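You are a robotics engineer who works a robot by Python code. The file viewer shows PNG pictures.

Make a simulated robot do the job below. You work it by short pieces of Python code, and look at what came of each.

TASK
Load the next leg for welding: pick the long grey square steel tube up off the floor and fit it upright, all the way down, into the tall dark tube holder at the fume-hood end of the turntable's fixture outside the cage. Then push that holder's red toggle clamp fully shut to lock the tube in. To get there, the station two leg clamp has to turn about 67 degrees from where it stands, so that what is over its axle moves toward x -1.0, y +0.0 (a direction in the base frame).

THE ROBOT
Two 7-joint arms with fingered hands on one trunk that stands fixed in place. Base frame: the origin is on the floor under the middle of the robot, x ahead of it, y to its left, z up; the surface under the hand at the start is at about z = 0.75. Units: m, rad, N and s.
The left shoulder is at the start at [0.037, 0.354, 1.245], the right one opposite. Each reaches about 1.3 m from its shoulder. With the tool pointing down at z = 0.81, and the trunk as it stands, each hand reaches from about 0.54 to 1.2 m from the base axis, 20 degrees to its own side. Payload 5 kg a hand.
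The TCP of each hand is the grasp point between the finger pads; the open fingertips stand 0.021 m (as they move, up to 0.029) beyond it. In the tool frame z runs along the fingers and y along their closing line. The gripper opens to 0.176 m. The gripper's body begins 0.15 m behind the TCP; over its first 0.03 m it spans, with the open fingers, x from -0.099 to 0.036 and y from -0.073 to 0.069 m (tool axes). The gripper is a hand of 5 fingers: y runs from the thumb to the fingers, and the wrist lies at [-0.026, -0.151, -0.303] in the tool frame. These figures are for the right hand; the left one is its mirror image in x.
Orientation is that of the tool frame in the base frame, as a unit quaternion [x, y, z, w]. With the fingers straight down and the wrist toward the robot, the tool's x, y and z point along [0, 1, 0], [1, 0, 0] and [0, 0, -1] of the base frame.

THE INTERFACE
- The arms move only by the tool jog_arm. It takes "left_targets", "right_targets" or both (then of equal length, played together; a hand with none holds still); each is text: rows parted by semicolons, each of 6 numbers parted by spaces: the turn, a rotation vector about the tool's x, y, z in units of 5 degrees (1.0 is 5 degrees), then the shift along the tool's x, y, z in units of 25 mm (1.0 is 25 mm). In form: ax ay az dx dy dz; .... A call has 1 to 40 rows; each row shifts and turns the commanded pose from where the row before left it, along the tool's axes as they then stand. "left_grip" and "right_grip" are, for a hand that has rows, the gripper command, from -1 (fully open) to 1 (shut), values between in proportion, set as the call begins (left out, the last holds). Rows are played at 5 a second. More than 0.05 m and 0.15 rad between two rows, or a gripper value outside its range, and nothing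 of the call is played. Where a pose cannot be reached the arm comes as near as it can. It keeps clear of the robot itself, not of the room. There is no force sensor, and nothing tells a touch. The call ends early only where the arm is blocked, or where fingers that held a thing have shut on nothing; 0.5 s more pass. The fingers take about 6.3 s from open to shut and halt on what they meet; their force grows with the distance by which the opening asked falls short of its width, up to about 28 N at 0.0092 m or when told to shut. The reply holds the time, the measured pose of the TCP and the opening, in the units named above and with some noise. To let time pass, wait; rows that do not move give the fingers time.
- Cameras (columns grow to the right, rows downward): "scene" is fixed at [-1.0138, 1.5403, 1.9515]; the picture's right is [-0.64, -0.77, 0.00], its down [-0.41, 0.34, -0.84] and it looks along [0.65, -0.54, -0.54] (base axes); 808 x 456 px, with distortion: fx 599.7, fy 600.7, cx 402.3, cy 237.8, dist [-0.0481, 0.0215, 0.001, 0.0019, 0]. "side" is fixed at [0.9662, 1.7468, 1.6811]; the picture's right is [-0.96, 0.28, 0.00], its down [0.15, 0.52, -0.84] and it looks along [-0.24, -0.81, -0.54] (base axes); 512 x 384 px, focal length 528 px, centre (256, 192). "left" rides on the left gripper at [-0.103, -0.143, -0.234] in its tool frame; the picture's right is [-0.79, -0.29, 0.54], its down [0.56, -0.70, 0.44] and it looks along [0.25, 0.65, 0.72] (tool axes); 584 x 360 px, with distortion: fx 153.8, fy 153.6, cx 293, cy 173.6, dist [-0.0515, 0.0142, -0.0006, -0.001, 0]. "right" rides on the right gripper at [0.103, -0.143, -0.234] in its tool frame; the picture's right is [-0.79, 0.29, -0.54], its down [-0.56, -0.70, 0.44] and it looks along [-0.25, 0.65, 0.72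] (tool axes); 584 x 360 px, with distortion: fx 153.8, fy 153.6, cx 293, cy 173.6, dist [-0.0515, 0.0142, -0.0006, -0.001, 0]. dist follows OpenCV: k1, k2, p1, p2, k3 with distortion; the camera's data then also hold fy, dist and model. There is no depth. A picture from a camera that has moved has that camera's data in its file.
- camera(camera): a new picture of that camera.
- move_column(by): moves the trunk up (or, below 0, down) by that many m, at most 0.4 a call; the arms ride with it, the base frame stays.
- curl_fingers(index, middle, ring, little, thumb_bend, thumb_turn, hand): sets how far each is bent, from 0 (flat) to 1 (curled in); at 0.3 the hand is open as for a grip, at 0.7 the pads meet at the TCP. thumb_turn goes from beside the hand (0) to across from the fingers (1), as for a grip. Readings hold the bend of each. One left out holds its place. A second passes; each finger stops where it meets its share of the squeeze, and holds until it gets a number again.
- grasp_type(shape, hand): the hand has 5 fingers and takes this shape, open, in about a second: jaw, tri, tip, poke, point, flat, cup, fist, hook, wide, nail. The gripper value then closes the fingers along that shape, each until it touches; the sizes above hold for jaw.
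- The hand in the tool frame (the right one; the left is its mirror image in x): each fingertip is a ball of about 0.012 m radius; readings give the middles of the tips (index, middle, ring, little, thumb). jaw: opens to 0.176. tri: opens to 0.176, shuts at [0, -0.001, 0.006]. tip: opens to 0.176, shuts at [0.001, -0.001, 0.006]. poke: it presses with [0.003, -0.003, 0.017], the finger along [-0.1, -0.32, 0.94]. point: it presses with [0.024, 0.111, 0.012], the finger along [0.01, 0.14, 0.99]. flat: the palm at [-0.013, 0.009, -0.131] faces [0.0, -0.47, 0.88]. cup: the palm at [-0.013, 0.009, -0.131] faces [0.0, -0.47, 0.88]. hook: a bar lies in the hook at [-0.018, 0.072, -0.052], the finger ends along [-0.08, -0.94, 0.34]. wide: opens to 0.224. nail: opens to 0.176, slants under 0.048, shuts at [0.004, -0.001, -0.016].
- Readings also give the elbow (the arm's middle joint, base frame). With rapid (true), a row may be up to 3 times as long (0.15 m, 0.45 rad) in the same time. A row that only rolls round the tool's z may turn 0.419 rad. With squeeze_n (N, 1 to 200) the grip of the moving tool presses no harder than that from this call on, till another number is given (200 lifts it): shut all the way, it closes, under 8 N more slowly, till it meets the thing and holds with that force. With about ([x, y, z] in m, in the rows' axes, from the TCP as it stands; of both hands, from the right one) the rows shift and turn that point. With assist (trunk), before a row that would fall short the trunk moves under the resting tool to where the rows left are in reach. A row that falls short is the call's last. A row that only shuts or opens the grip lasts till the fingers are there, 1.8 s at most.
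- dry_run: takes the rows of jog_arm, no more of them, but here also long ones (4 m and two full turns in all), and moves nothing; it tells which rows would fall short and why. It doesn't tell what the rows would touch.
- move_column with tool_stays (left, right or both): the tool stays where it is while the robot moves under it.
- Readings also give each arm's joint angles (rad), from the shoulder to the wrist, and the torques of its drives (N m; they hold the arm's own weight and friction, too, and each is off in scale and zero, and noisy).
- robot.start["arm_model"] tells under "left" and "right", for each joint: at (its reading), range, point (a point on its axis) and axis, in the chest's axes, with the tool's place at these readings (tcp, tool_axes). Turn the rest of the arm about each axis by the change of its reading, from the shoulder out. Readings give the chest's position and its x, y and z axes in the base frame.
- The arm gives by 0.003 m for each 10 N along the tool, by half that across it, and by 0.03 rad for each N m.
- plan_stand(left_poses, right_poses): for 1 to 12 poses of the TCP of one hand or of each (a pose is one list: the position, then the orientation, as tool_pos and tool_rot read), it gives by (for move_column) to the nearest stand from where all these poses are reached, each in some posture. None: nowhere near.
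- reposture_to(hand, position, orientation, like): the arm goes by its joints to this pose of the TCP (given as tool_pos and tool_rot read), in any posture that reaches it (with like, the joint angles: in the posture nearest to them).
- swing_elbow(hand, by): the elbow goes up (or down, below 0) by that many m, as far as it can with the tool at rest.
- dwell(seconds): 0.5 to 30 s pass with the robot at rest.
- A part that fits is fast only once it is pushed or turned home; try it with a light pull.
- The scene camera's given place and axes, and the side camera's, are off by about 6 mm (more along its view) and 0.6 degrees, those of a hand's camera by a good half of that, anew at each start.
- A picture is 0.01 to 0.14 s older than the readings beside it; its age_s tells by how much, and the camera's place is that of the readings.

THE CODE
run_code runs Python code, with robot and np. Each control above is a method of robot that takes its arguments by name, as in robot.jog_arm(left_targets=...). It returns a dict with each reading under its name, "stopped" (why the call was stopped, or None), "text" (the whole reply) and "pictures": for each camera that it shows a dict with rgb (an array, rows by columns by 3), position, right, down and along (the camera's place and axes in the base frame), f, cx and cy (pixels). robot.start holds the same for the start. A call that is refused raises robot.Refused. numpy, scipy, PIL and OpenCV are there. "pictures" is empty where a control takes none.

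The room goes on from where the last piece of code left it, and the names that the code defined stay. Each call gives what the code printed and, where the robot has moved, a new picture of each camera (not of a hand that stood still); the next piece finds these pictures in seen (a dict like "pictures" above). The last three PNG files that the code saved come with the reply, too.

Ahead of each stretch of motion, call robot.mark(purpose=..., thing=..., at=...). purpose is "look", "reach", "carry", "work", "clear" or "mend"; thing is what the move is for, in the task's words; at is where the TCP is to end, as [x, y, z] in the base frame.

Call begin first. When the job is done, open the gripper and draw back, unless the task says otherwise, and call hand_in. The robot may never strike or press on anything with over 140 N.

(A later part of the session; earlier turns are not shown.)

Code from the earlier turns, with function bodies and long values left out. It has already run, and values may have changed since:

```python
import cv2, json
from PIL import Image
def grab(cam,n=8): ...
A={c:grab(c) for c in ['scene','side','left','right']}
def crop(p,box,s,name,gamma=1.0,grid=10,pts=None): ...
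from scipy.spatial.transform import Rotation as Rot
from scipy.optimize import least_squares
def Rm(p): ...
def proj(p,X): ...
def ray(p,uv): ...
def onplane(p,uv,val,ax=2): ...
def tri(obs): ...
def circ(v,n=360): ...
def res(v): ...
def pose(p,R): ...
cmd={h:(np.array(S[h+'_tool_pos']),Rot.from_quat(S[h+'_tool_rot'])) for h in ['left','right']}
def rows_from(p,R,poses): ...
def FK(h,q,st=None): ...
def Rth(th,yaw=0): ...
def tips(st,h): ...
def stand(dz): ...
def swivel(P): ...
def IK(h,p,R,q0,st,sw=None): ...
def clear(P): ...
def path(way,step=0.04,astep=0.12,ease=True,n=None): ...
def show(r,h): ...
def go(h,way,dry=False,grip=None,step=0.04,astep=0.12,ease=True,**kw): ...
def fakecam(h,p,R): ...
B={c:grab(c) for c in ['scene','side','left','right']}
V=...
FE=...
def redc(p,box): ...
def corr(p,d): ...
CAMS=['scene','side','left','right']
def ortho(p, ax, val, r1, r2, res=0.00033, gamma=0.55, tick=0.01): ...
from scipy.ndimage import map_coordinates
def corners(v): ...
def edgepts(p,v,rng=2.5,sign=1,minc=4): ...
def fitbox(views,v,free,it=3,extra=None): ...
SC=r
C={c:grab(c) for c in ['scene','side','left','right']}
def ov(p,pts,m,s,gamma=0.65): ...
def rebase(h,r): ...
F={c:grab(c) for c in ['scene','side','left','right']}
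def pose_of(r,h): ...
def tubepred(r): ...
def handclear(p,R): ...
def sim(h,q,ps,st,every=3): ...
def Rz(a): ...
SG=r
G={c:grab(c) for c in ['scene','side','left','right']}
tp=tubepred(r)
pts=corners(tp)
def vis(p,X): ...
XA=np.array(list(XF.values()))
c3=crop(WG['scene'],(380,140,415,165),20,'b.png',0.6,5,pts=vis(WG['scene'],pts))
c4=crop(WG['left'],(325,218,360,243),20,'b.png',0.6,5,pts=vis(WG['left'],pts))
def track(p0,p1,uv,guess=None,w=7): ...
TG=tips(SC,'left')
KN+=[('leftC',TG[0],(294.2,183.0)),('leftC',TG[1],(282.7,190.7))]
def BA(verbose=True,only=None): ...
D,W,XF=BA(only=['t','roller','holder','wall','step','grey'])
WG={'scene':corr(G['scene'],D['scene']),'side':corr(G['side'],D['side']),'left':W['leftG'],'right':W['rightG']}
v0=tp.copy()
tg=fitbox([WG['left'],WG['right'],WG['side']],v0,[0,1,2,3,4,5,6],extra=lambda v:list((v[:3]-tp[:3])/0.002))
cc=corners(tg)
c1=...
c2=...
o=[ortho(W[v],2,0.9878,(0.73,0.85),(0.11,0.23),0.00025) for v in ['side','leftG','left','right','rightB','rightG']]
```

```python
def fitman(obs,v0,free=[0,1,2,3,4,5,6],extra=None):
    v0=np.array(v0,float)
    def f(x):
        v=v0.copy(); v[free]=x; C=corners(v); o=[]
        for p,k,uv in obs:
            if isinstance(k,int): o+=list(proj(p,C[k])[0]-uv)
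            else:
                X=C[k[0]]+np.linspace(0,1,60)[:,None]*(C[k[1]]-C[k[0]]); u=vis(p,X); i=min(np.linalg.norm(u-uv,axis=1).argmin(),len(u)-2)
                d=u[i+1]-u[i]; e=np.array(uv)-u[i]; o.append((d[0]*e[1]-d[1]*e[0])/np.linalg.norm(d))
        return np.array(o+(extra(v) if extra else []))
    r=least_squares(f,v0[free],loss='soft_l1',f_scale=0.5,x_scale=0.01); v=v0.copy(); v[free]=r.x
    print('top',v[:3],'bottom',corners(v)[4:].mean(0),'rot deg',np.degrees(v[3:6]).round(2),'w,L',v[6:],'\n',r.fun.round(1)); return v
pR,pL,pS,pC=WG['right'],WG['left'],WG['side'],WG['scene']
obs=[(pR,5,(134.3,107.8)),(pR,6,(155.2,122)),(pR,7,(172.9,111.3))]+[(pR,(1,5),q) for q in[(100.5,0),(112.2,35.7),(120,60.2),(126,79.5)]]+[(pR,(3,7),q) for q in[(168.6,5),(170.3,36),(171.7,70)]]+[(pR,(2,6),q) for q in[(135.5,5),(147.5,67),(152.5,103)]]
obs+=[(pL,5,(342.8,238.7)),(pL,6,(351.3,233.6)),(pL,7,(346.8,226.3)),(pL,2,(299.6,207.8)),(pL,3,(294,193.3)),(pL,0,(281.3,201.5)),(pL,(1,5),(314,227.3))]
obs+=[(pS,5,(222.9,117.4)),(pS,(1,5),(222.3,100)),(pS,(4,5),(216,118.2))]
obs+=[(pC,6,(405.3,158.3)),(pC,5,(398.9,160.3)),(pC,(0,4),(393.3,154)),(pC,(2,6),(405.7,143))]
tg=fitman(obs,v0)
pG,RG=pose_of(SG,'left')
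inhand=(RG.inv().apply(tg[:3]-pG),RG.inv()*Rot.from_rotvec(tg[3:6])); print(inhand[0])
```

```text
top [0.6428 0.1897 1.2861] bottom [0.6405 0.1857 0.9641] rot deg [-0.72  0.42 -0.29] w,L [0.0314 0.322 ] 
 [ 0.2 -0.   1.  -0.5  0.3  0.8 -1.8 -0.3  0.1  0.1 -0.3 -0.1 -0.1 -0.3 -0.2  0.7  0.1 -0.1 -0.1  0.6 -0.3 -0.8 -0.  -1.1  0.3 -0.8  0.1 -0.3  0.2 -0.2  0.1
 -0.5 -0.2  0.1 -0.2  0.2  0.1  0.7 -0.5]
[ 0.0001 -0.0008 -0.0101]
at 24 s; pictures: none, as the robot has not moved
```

```python
def hand_for(bottom,tilt=0,yaw=-0.3):
    Rt=Rot.from_euler('x',tilt,degrees=True)*Rz(yaw); top=np.array(bottom)+Rt.apply([0,0,0.322]); R=Rt*inhand[1].inv()
    return (top-R.apply(inhand[0]),R)
rebase('left',SG)
way2=[hand_for([0.70,0.226,0.997],4.0),hand_for([0.752,0.231,1.005],4.5),hand_for([0.787,0.216,1.008],3.5),hand_for([0.7885,0.1775,1.008],0)]
ps=go('left',way2,dry=True,step=0.016,astep=0.03)
def tubeat(p,R): return np.r_[p+R.apply(inhand[0]),(R*inhand[1]).as_rotvec(),0.032,0.322]
for p,R in ps:
    v=tubeat(p,R); b=corners(v)[4:].mean(0); d=[]
    for z in (1.012,1.074):
        c=b+(v[:3]-b)*(z-b[2])/(v[2]-b[2]); e=np.maximum(abs(c[:2]-[0.747,0.178])-0.016,0); d.append(np.linalg.norm(e)-0.0205)
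    print(p,b,'roller',round(min(d),4),handclear(p,R))
q=sim('left',np.array(SG['left_joint angles']),ps,SG,4)
```

```text
14 every row is in reach
left fingertips at the last pose, as now bent (base frame): [[0.815, 0.163, 1.312], [0.815, 0.194, 1.313], [0.781, 0.22, 1.434], [0.78, 0.241, 1.443], [0.76, 0.176, 1.314]]
[0.6475 0.1911 1.2793] [0.6445 0.1892 0.9673] roller 0.0652 [0.056, 0.121, 0.229]
[0.6555 0.1941 1.2855] [0.6529 0.196  0.9736] roller 0.0571 [0.055, 0.114, 0.239]
[0.6682 0.1982 1.2941] [0.6661 0.2059 0.9823] roller 0.0448 [0.055, 0.103, 0.254]
[0.6818 0.2015 1.3015] [0.6803 0.2153 0.9898] roller 0.033 [0.056, 0.094, 0.266]
[0.6965 0.2038 1.307 ] [0.6955 0.2238 0.9957] roller 0.0227 [0.059, 0.088, 0.27]
[0.7119 0.205  1.3105] [0.7111 0.2274 0.9994] roller 0.0139 [0.059, 0.081, 0.276]
[0.7276 0.2059 1.3129] [0.7268 0.2291 1.0019] roller 0.0095 [0.058, 0.075, 0.283]
[0.7433 0.2064 1.3149] [0.7425 0.2304 1.0039] roller 0.0105 [0.057, 0.07, 0.289]
[0.7591 0.2061 1.3166] [0.7583 0.2298 1.0056] roller 0.0101 [0.057, 0.066, 0.297]
[0.7747 0.2033 1.3181] [0.7738 0.2251 1.0069] roller 0.008 [0.061, 0.064, 0.304]
[0.7879 0.1966 1.3194] [0.7871 0.2152 1.008 ] roller 0.0091 [0.069, 0.066, 0.31]
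[0.789  0.1885 1.3198] [0.7881 0.1978 1.008 ] roller 0.0047 [0.075, 0.065, 0.312]
[0.7893 0.1814 1.3199] [0.7885 0.1845 1.008 ] roller 0.005 [0.081, 0.066, 0.313]
[0.7893 0.1775 1.3199] [0.7885 0.1775 1.008 ] roller 0.005 [0.084, 0.067, 0.313]
[0.647 0.191 1.279] [ 0.67  0.36 -0.61  2.26  0.34 -2.05  0.79] [0.34 0.51 1.26] 35 [0.231 0.249] [0.056, 0.121, 0.229] 0.0
[0.697 0.204 1.307] [ 0.8   0.37 -0.65  2.14  0.37 -2.04  0.75] [0.38 0.51 1.3 ] 39 [0.199 0.215] [0.059, 0.088, 0.27] 0.0
[0.759 0.206 1.317] [ 0.86  0.35 -0.65  1.99  0.37 -1.97  0.7 ] [0.41 0.5  1.33] 39 [0.173 0.188] [0.057, 0.066, 0.297] 0.0
[0.789 0.181 1.32 ] [ 0.88  0.31 -0.63  1.91  0.39 -1.9   0.7 ] [0.42 0.49 1.33] 37 [0.162 0.182] [0.081, 0.066, 0.313] 0.0
[0.789 0.177 1.32 ] [ 0.88  0.3  -0.62  1.91  0.39 -1.9   0.71] [0.42 0.48 1.33] 37 [0.163 0.183] [0.084, 0.067, 0.313] 0.0
at 24 s; pictures: scene, side
```

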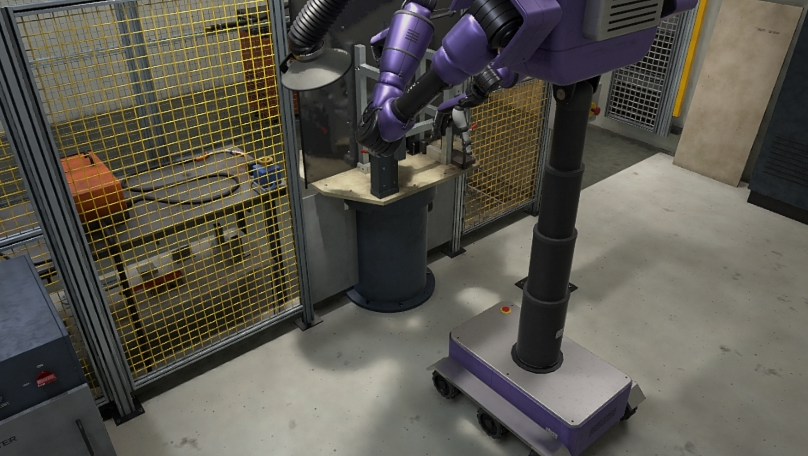

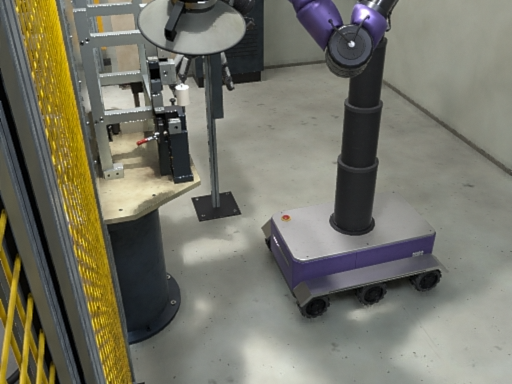

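```python
way2=[hand_for([0.70,0.227,0.997],4.2),hand_for([0.755,0.233,1.005],5),hand_for([0.792,0.217,1.008],3.8),hand_for([0.789,0.1775,1.008],0)]
robot.mark(purpose='carry',thing='long grey square steel tube',at=[0.787,0.177,1.105])
r=go('left',way2,step=0.016,astep=0.03)
SH=r
H={c:grab(c) for c in ['scene','side','left','right']}
WH={c:corr(H[c],D[c]) for c in H}
WH['right']=dict(W['rightG'],rgb=H['right']['rgb'])
for k in ['gb_lo','gb_up','bb2','bar2']: print(k,np.array(track(G['right'],H['right'],FE[k]['rightG'])[0])-FE[k]['rightG'])
tp=tubepred(r); print(tp, cmd['left'][0]); cc=corners(tp)
pts=np.vstack([cc[4:]+t*(cc[:4]-cc[4:]) for t in [0,0.15,0.3,0.45,1]])
slot=np.array([[0.768,0.158,0.9875],[0.805,0.158,0.9875],[0.805,0.195,0.978],[0.768,0.195,0.9875]])
c1=crop(WH['right'],(190,0,280,110),8,'a.png',0.6,10,pts=vis(WH['right'],np.vstack([pts,slot])))
c2=crop(WH['side'],(140,45,200,133),10,'a.png',0.6,10,pts=vis(WH['side'],np.vstack([pts,slot])))
Image.fromarray(np.hstack([c1,c2])).save('a.png')
c1=crop(WH['left'],(275,175,380,255),8,'b.png',0.6,10,pts=vis(WH['left'],np.vstack([pts,slot])))
c2=crop(WH['scene'],(345,80,410,160),8,'b.png',0.6,10,pts=vis(WH['scene'],np.vstack([pts,slot])))
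Image.fromarray(np.hstack([c1,c2])).save('b.png')
```

```text
t 27.9 stopped None
  tool_pos [0.7906, 0.1759, 1.3175]
  tool_rot [0.706, 0.708, 0.007, -0.001]
  grip_width 0.0299
  bend [0.64, 0.65, 1.0, 1.0, 0.62, 1.0]
  fingertips [[-0.0149, 0.025, 0.0058], [0.0148, 0.0254, 0.0064], [0.0447, -0.007, -0.1136], [0.0646, -0.0091, -0.1226], [-0.0001, -0.0303, 0.0055]]
  joint angles [0.862, 0.297, -0.611, 1.916, 0.365, -1.894, 0.698]
  joint torques [45.12, -3.28, 23.42, 18.62, -2.92, 6.95, -0.17]
  elbow [0.4064, 0.4791, 1.3227]
  chest [0.0235, 0.0013, 1.6159] [[0.9999, 0.0, -0.0147], [0.0, 1.0, -0.0002], [0.0147, 0.0002, 0.9999]]
  swivel 36.27071259494714 clear [np.float64(0.163966669278582), np.float64(0.1850255772823822)] fk err [ 0.0146 -0.0023 -0.0102]
gb_lo [-0.1891 -0.0813]
gb_up [ 0.0154 -1.0291]
bb2 [-0.2042  0.0062]
bar2 [-1.5587  0.3279]
[ 0.7898  0.1759  1.3276 -0.0012 -0.0012 -0.0023  0.032   0.322 ] [0.7898 0.1775 1.3199]
at 28 s; pictures: scene, left, side, a.png, b.png
```

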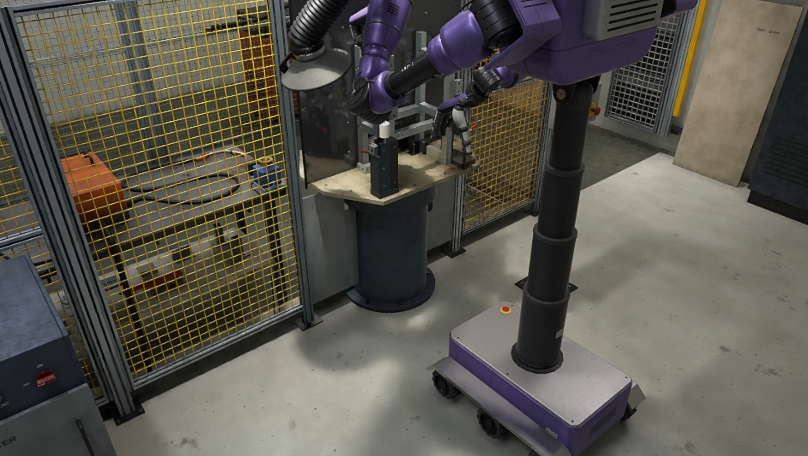

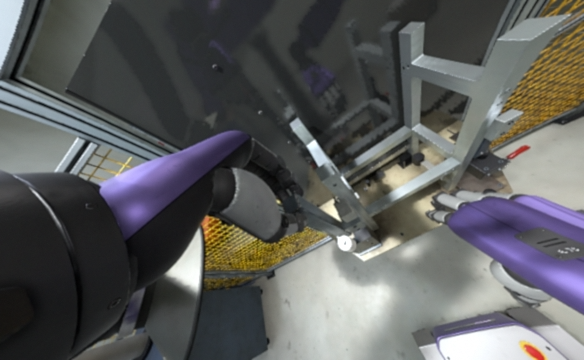

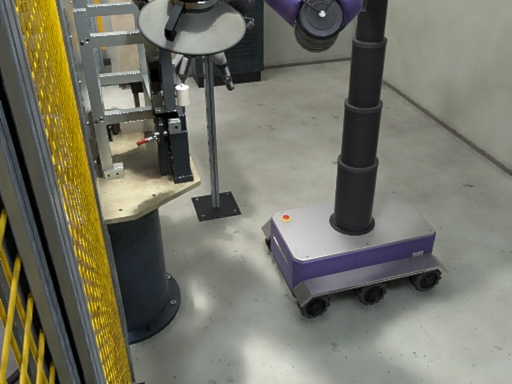

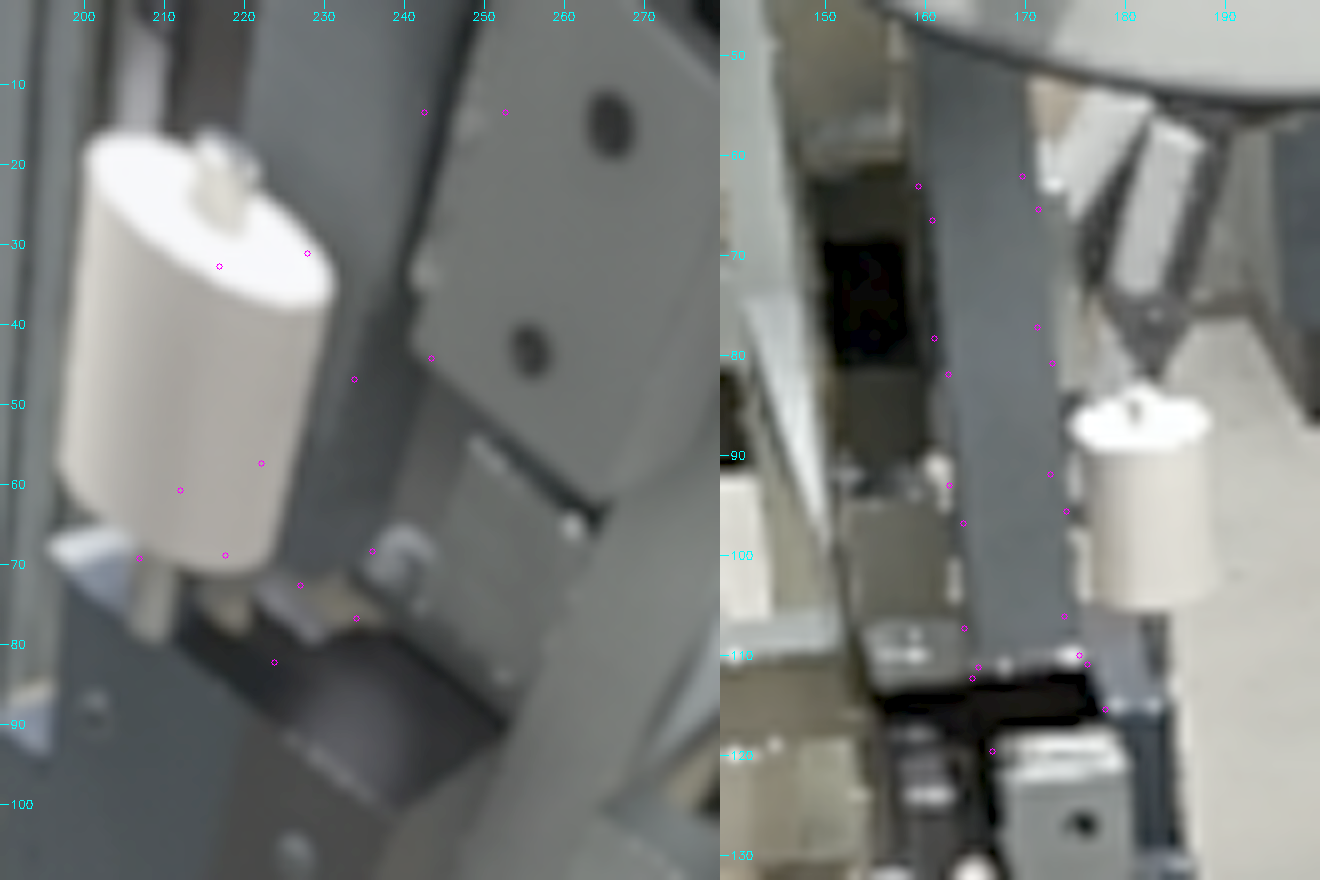

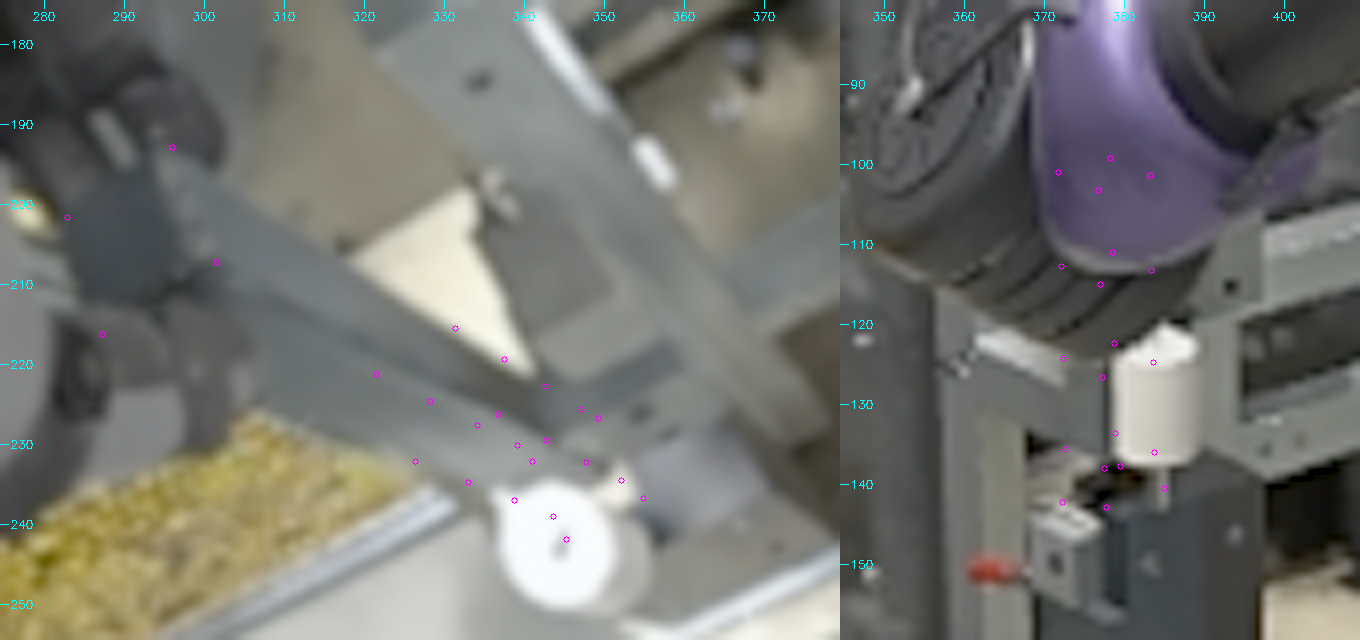

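```python
def enh(p,lo,hi):
    q=dict(p); q['rgb']=np.clip((p['rgb'].astype(float)-lo)/(hi-lo)*255,0,255).astype(np.uint8); return q
pR,pS=WH['right'],WH['side']
obs=[(pR,(1,5),q) for q in[(219.8,12),(221.8,0)]]+[(pR,(2,6),q) for q in[(238.5,23),(232,48)]]+[(pR,(3,7),q) for q in[(240.5,50),(234.9,67)]]+[(pR,(6,7),q) for q in[(228,71.3),(233,68.8)]]
obs+=[(pS,(1,5),q) for q in[(170.5,56),(171.3,65),(172.8,80),(174.1,95)]]+[(pS,(3,7),q) for q in[(162.6,91),(163.8,104)]]
th=fitman(obs,tp,extra=lambda v:list((v[:3]-tp[:3])/0.003)+list((v[3:6]-tp[3:6])/0.02)+[(v[6]-0.0317)/0.001])
cc=corners(th); pts=np.vstack([cc[4:]+t*(cc[:4]-cc[4:]) for t in [0,0.15,0.3,0.45,1]])
c1=crop(enh(WH['right'],10,110),(200,0,260,95),10,'a.png',1,5,pts=vis(WH['right'],np.vstack([pts,slot])))
c2=crop(enh(WH['side'],0,150),(152,85,190,135),19,'a.png',0.8,5,pts=vis(WH['side'],np.vstack([pts,slot])))
Image.fromarray(np.hstack([c1,c2])).save('a.png')
c1=crop(enh(A['side'],0,90),(150,100,192,150),16,'b.png',0.8,5,pts=vis(WH['side'],slot))
c2=crop(enh(A['left'],0,120),(380,65,425,115),16,'b.png',0.8,5,pts=vis(W['left'],slot))
Image.fromarray(np.hstack([c1,c2])).save('b.png')
```

```text
top [0.7896 0.1761 1.3272] bottom [0.7896 0.1772 1.0052] rot deg [ 0.21  0.01 -0.24] w,L [0.0313 0.322 ] 
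 [-0.2 -0.3  0.4  0.3 -0.2  0.2  0.2 -0.1 -0.   0.  -0.1  0.  -0.1  0.1 -0.   0.  -0.1  0.2  0.1 -0.1 -0.4]
at 28 s; pictures: a.png, b.png
```

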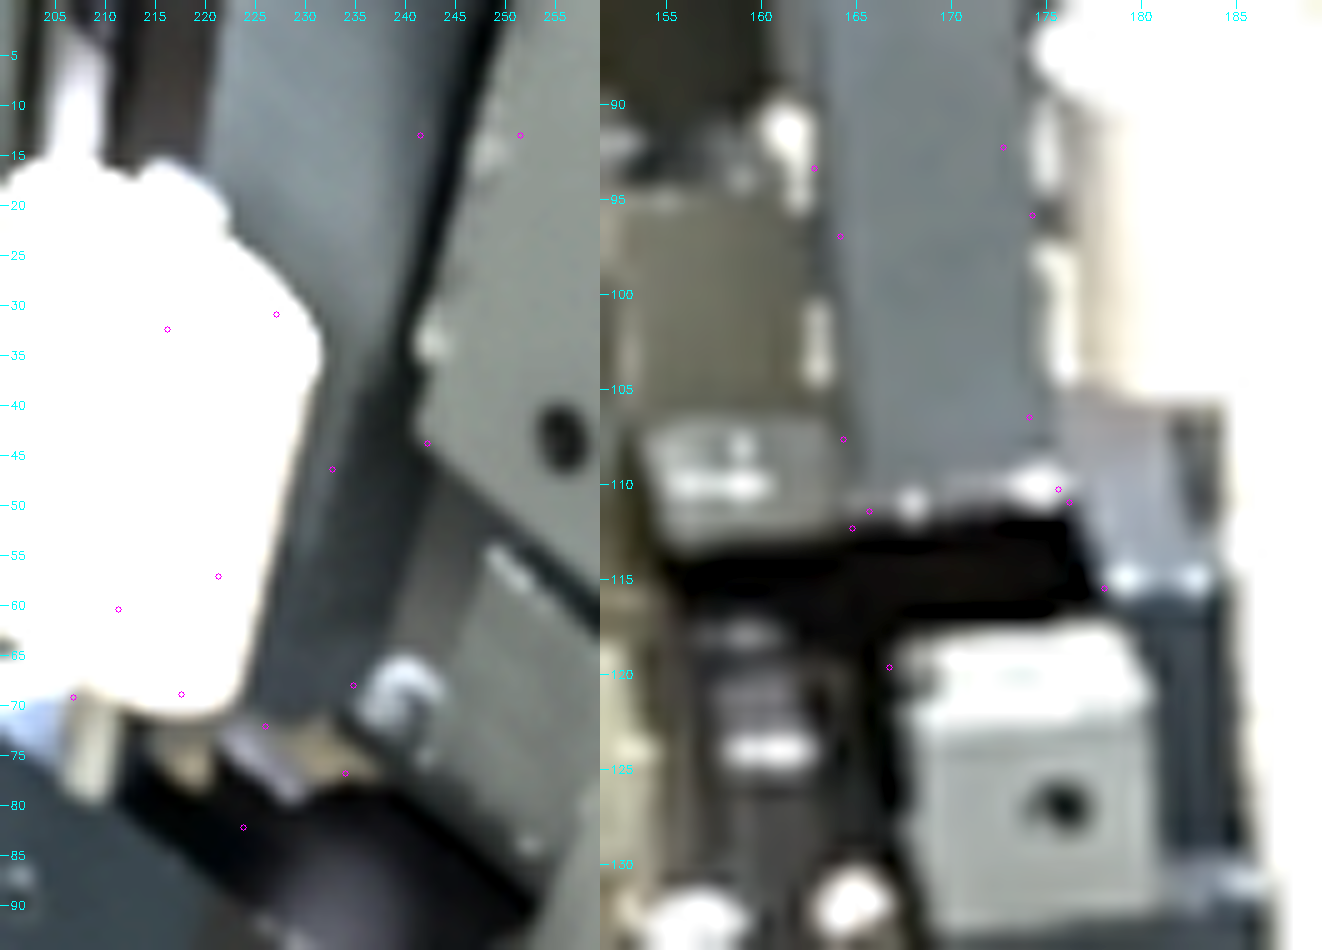

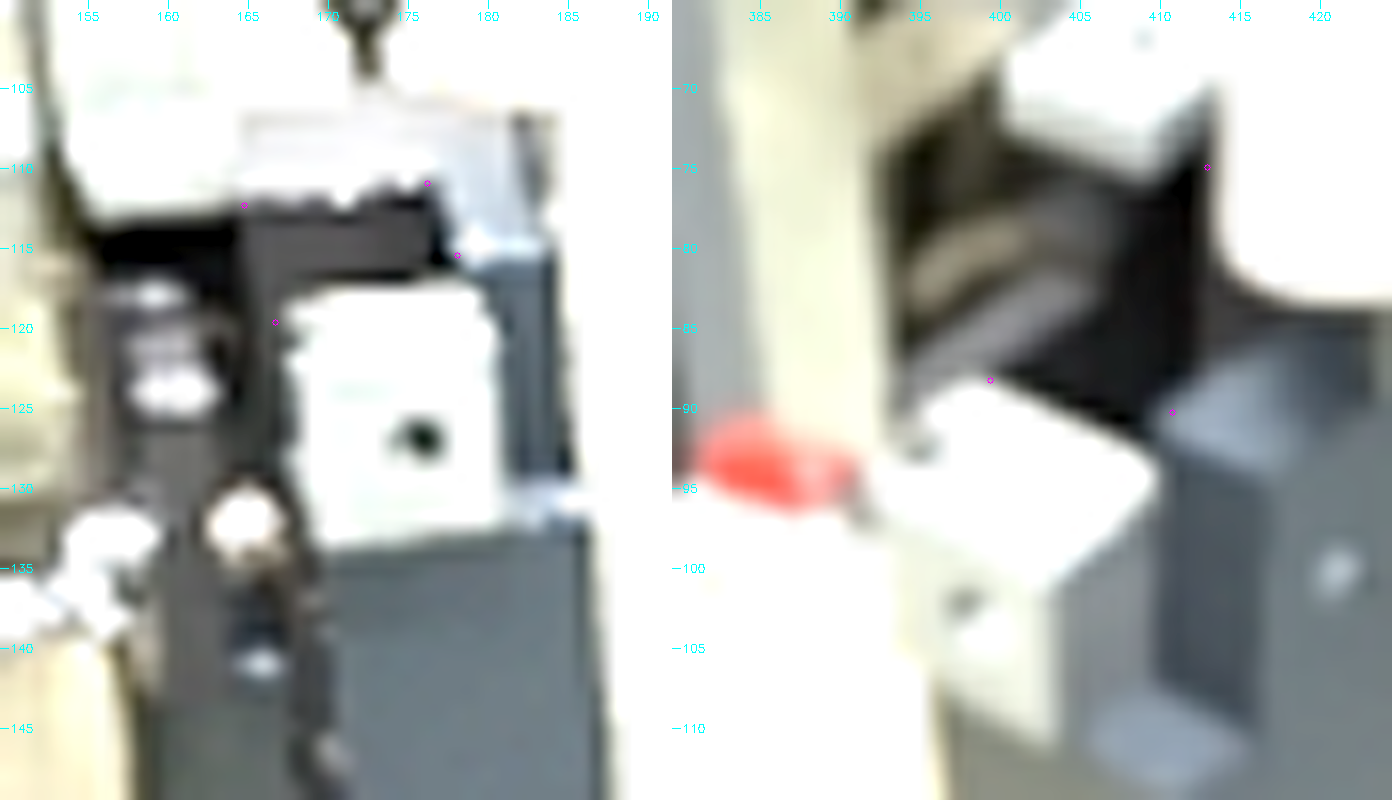

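```python
p,R=cmd['left']
r=go('left',[(p+[-0.0022,-0.0006,-0.010],R),(p+[-0.0022,-0.0006,-0.045],R)],step=0.01)
SI=r
def look(r,tag=None):
    I={c:grab(c) for c in ['scene','side','left','right']}
    WI={c:corr(I[c],D[c]) for c in I}; WI['right']=dict(W['rightG'],rgb=I['right']['rgb'])
    tp=tubepred(r); cc=corners(tp); print('pred top',tp[:3],'bottom',cc[4:].mean(0),'cmd',cmd['left'][0])
    pts=np.vstack([cc[4:]+t*(cc[:4]-cc[4:]) for t in [0,0.25,0.5,0.75,1]])
    c1=crop(WI['right'],(190,0,280,110),8,'a.png',0.6,10,pts=vis(WI['right'],pts))
    c2=crop(WI['side'],(125,45,215,155),8,'a.png',0.6,10,pts=vis(WI['side'],pts))
    Image.fromarray(np.hstack([c1,c2])).save('a.png')
    c1=crop(WI['left'],(275,175,380,255),8,'b.png',0.6,10,pts=vis(WI['left'],pts))
    c2=crop(WI['scene'],(345,80,410,160),8,'b.png',0.6,10,pts=vis(WI['scene'],pts))
    Image.fromarray(np.hstack([c1,c2])).save('b.png')
    return WI
WI=look(r)
```

```text
t 29.6 stopped None
  tool_pos [0.7871, 0.1759, 1.2723]
  tool_rot [0.706, 0.708, 0.007, -0.001]
  grip_width 0.0299
  bend [0.64, 0.65, 1.0, 1.0, 0.62, 1.0]
  fingertips [[-0.0148, 0.0256, 0.0059], [0.0148, 0.0254, 0.0064], [0.0447, -0.007, -0.1136], [0.0646, -0.0091, -0.1226], [-0.0001, -0.0303, 0.0055]]
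  joint angles [0.803, 0.319, -0.639, 1.92, 0.339, -1.829, 0.714]
  joint torques [43.88, -0.9, 22.76, 20.43, -2.99, 7.08, 0.03]
  elbow [0.388, 0.4887, 1.3039]
  chest [0.0238, -0.0003, 1.6164] [[0.9999, 0.0, -0.0148], [0.0, 1.0, 0.0], [0.0148, 0.0, 0.9999]]
  swivel 37.21637518018492 clear [np.float64(0.16305260550921977), np.float64(0.2095542440964991)] fk err [ 0.013  -0.0001 -0.0117]
pred top [0.7863 0.1759 1.2824] bottom [0.7866 0.1756 0.9604] cmd [0.7876 0.1769 1.2749]
at 30 s; pictures: scene, left, side, a.png, b.png
```

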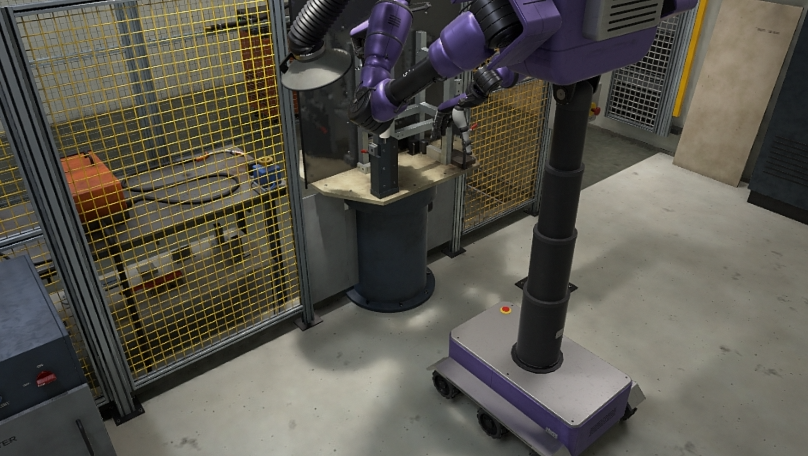

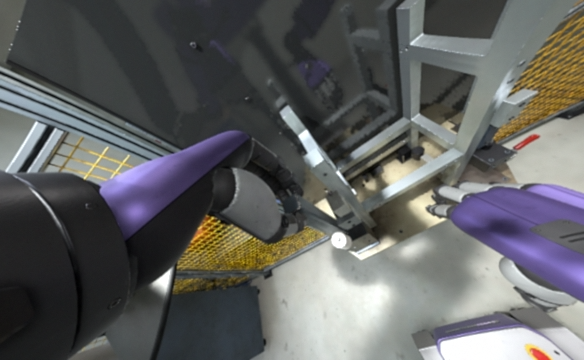

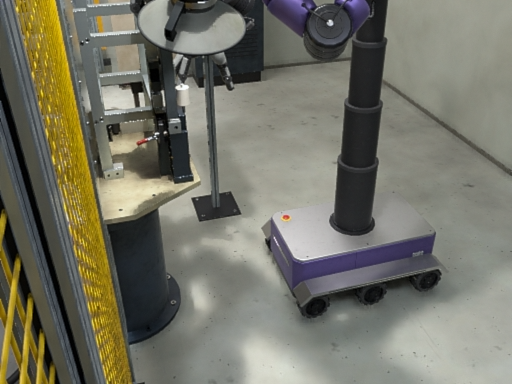

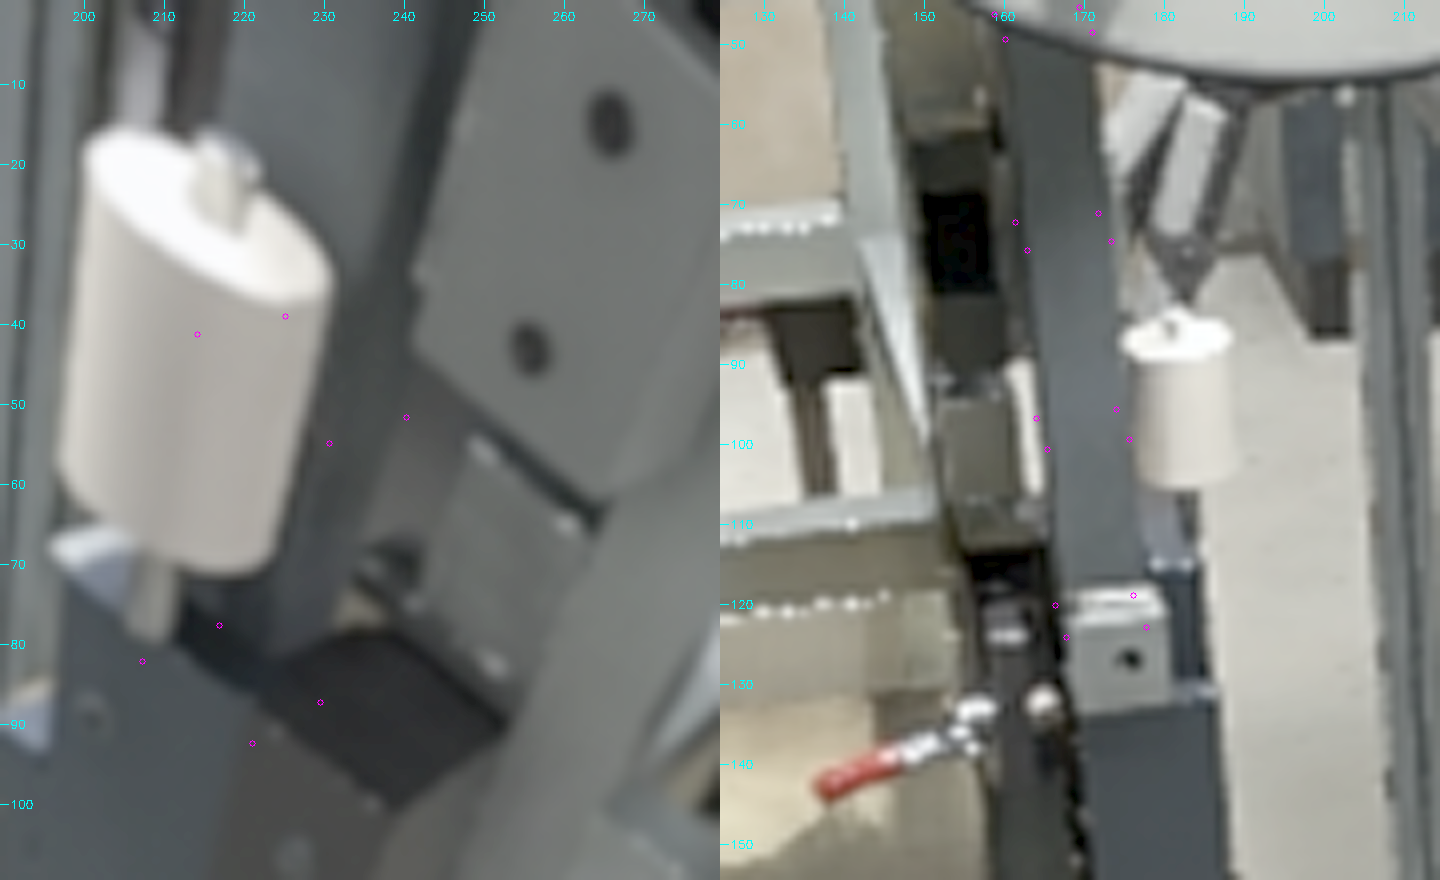

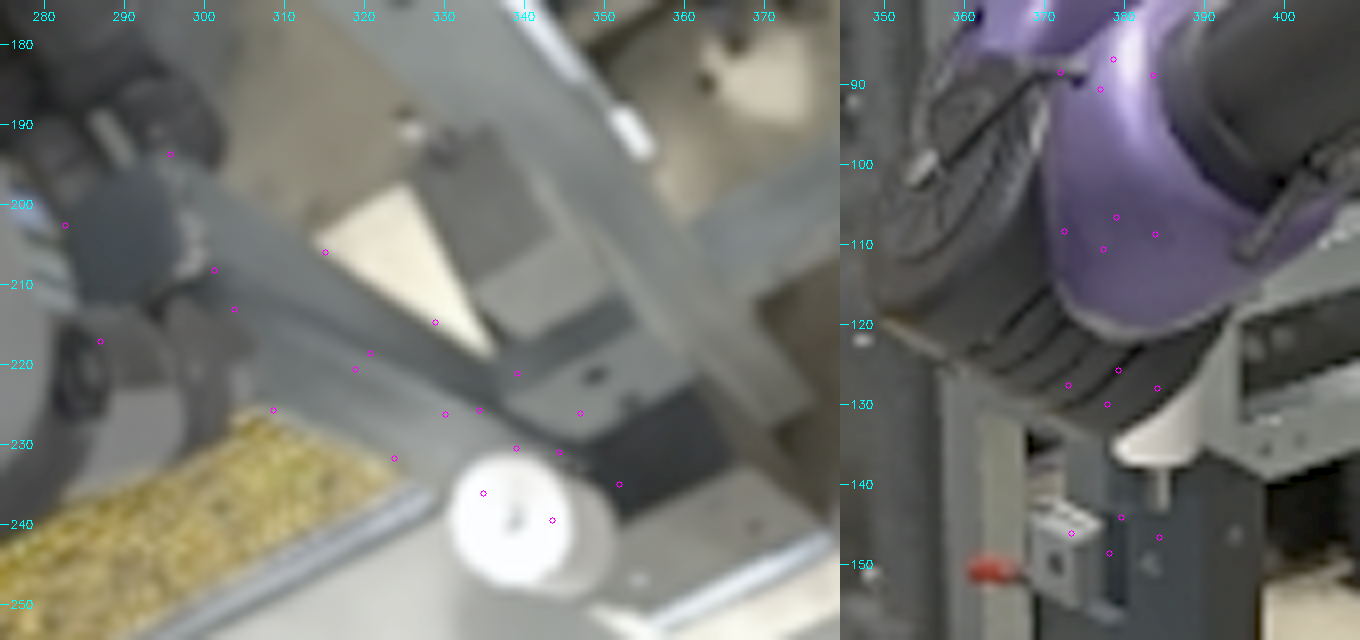

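```python
o=[ortho(W['scene'],0,0.838,(0.09,0.20),(0.97,1.22),0.00033),ortho(W['rightB'],0,0.807,(0.09,0.20),(0.97,1.22),0.00033),ortho(W['left'],0,0.838,(0.09,0.20),(0.97,1.22),0.00033),ortho(W['side'],1,0.14,(0.74,0.87),(0.97,1.22),0.00033)]
Image.fromarray(np.hstack(o)).save('a.png')
```

```text
at 30 s; pictures: a.png
```

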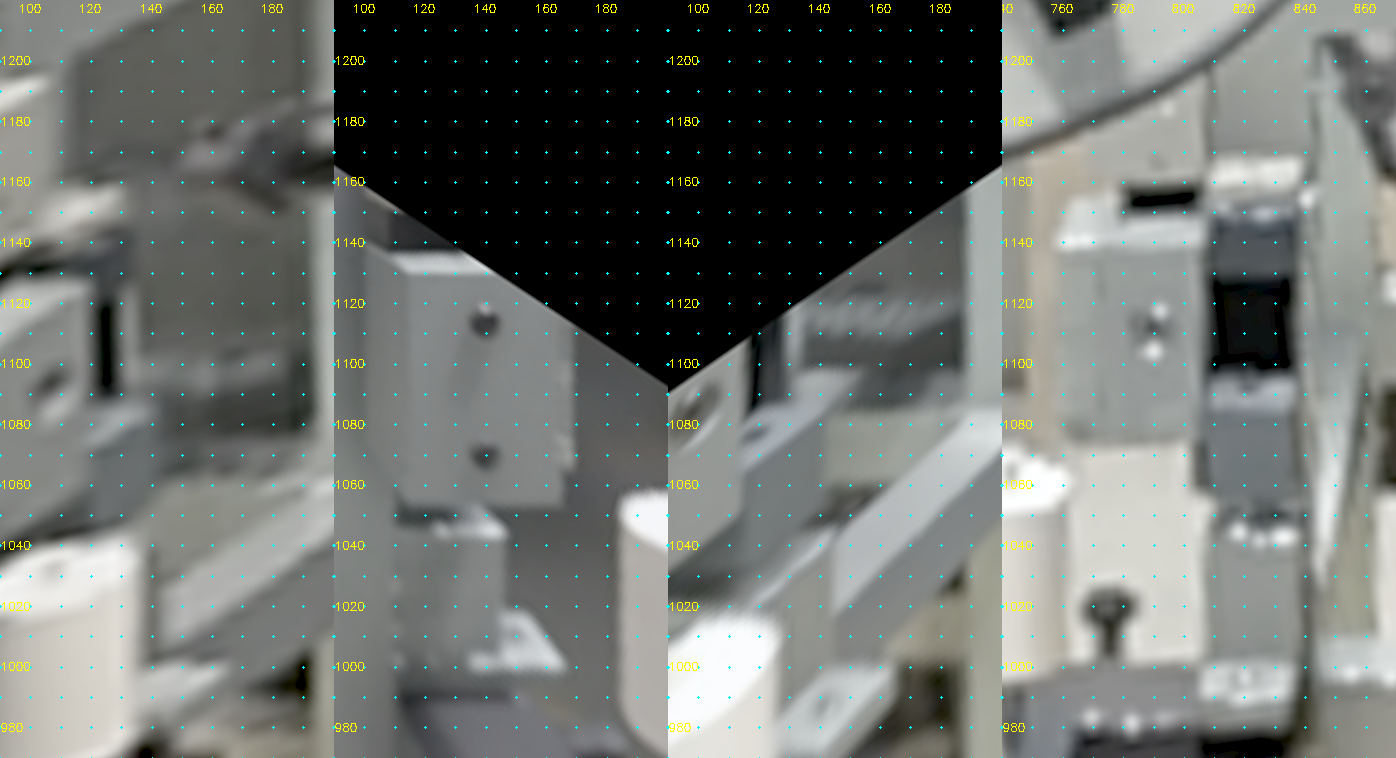

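```python
p,R=cmd['left']
r=go('left',[(p+[0.0005,0.0003,-0.165],R)],step=0.013)
SJ=r
WJ=look(r)
```

```text
t 33.0 stopped None
  tool_pos [0.79, 0.1763, 1.1101]
  tool_rot [0.706, 0.708, 0.007, -0.001]
  grip_width 0.0296
  bend [0.64, 0.65, 1.0, 1.0, 0.62, 1.0]
  fingertips [[-0.0159, 0.0244, 0.0065], [0.0148, 0.0254, 0.0064], [0.0447, -0.007, -0.1136], [0.0646, -0.0091, -0.1226], [-0.0011, -0.0295, 0.005]]
  joint angles [0.613, 0.354, -0.705, 1.829, 0.222, -1.557, 0.738]
  joint torques [41.48, -1.22, 22.19, 25.54, -3.14, 6.92, 0.14]
  elbow [0.317, 0.5061, 1.2446]
  chest [0.0239, -0.0003, 1.6163] [[0.9999, 0.0, -0.0148], [0.0, 1.0, -0.0001], [0.0148, 0.0001, 0.9999]]
  swivel 38.14572295765385 clear [np.float64(0.15252691738950555), np.float64(0.29325291440234036)] fk err [ 0.0113 -0.0001 -0.0113]
pred top [0.7892 0.1763 1.1202] bottom [0.7895 0.176  0.7982] cmd [0.7881 0.1772 1.1099]
at 33 s; pictures: scene, left, side, a.png, b.png
```

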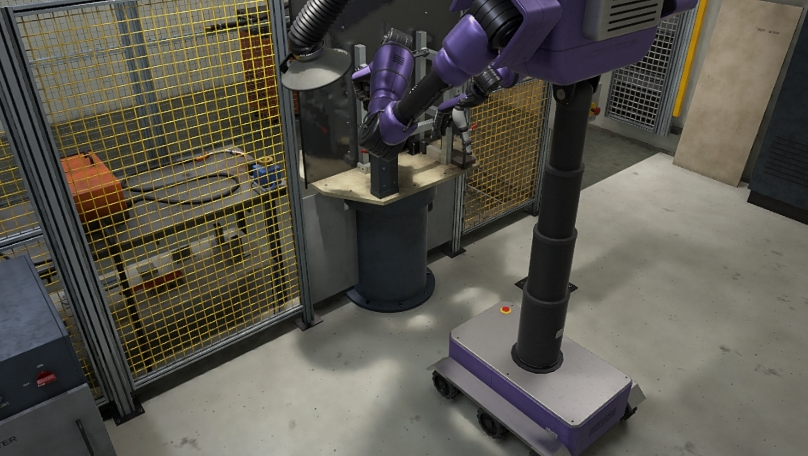

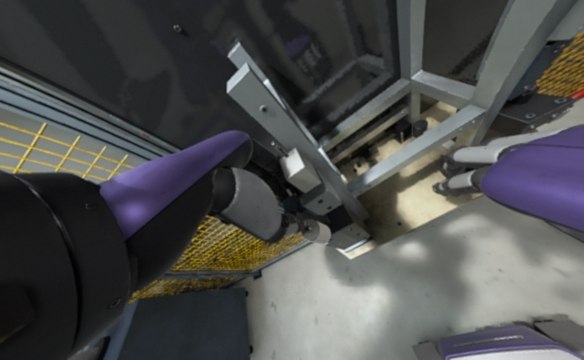

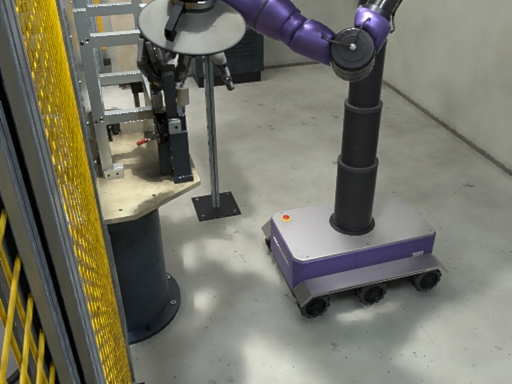

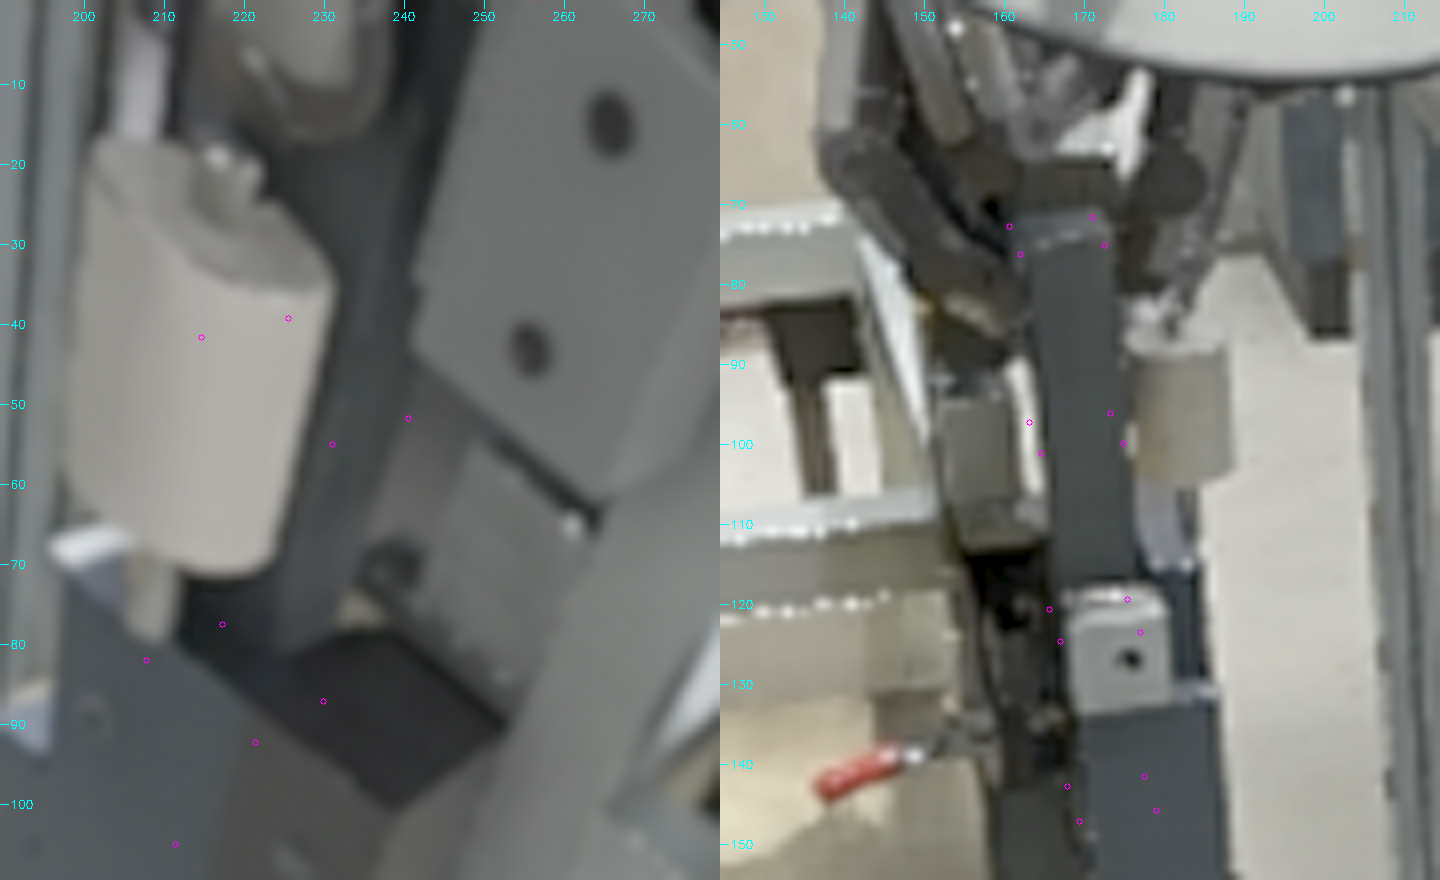

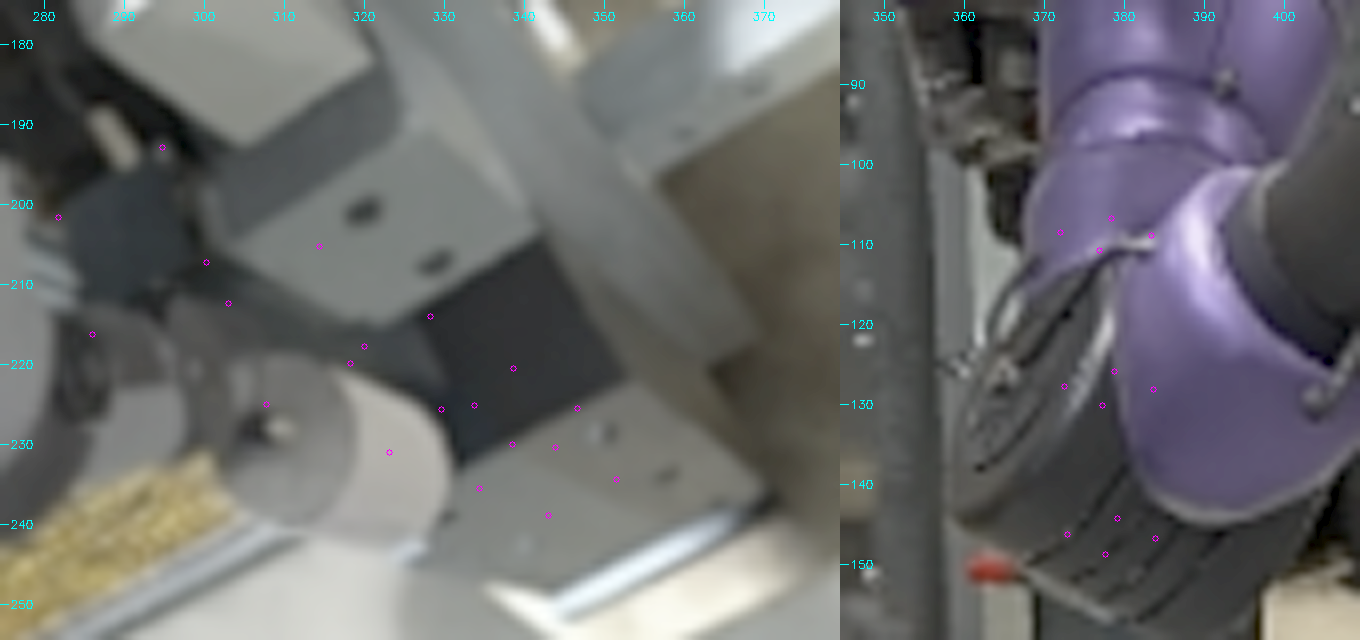

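```python
p,R=cmd['left']
r=go('left',[(p+[-0.0005,0,-0.005],R)],step=0.004,ease=False)
robot.mark(purpose='clear',thing='long grey square steel tube',at=cmd['left'][0].tolist())
r=robot.jog_arm(left_targets='0 0 0 0 0 0',left_grip=0.48); show(r,'left')
SK=r
WK=look(r)
Image.fromarray(np.hstack([ortho(w['side'],1,0.192,(0.72,0.87),(0.95,1.16),0.00025) for w in (WJ,WK)])).save('c.png')
```

```text
t 33.7 stopped None
  tool_pos [0.7875, 0.1773, 1.1041]
  tool_rot [0.706, 0.708, 0.007, -0.001]
  grip_width 0.0296
  bend [0.64, 0.65, 1.0, 1.0, 0.62, 1.0]
  fingertips [[-0.0159, 0.0244, 0.0065], [0.0148, 0.0254, 0.0064], [0.0447, -0.007, -0.1136], [0.0646, -0.0091, -0.1226], [-0.0011, -0.0295, 0.005]]
  joint angles [0.604, 0.356, -0.707, 1.829, 0.218, -1.55, 0.742]
  joint torques [41.56, -3.1, 23.13, 24.71, -3.3, 7.19, 0.08]
  elbow [0.3134, 0.5063, 1.2405]
  chest [0.024, -0.0001, 1.6163] [[0.9999, 0.0, -0.0149], [0.0, 1.0, -0.0002], [0.0149, 0.0002, 0.9999]]
  swivel 38.149818157922034 clear [np.float64(0.1538820231973867), np.float64(0.29703500427204316)] fk err [ 0.0112  0.0005 -0.0108]
t 35.4 stopped None
  tool_pos [0.7871, 0.1774, 1.1046]
  tool_rot [0.706, 0.708, 0.007, -0.001]
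  grip_width 0.0491
  bend [0.59, 0.6, 0.95, 0.97, 0.57, 1.0]
  fingertips [[-0.0139, 0.0353, 0.0075], [0.0153, 0.035, 0.0068], [0.0445, -0.0114, -0.0978], [0.0638, -0.0146, -0.1091], [0.0007, -0.0447, 0.0062]]
  joint angles [0.606, 0.356, -0.707, 1.829, 0.218, -1.55, 0.74]
  joint torques [38.05, 0.5, 19.52, 20.75, -2.58, 5.01, -0.09]
  elbow [0.3134, 0.5063, 1.2405]
  chest [0.0233, -0.0002, 1.6163] [[0.9999, 0.0, -0.0144], [0.0, 1.0, -0.0001], [0.0144, 0.0001, 0.9999]]
  swivel 38.19366624981392 clear [np.float64(0.15395390640239742), np.float64(0.29633668263111734)] fk err [ 0.0103  0.0006 -0.0121]
pred top [0.7863 0.1774 1.1147] bottom [0.7866 0.1771 0.7927] cmd [0.7876 0.1772 1.1049]
at 36 s; pictures: scene, left, side, a.png, b.png, c.png
```

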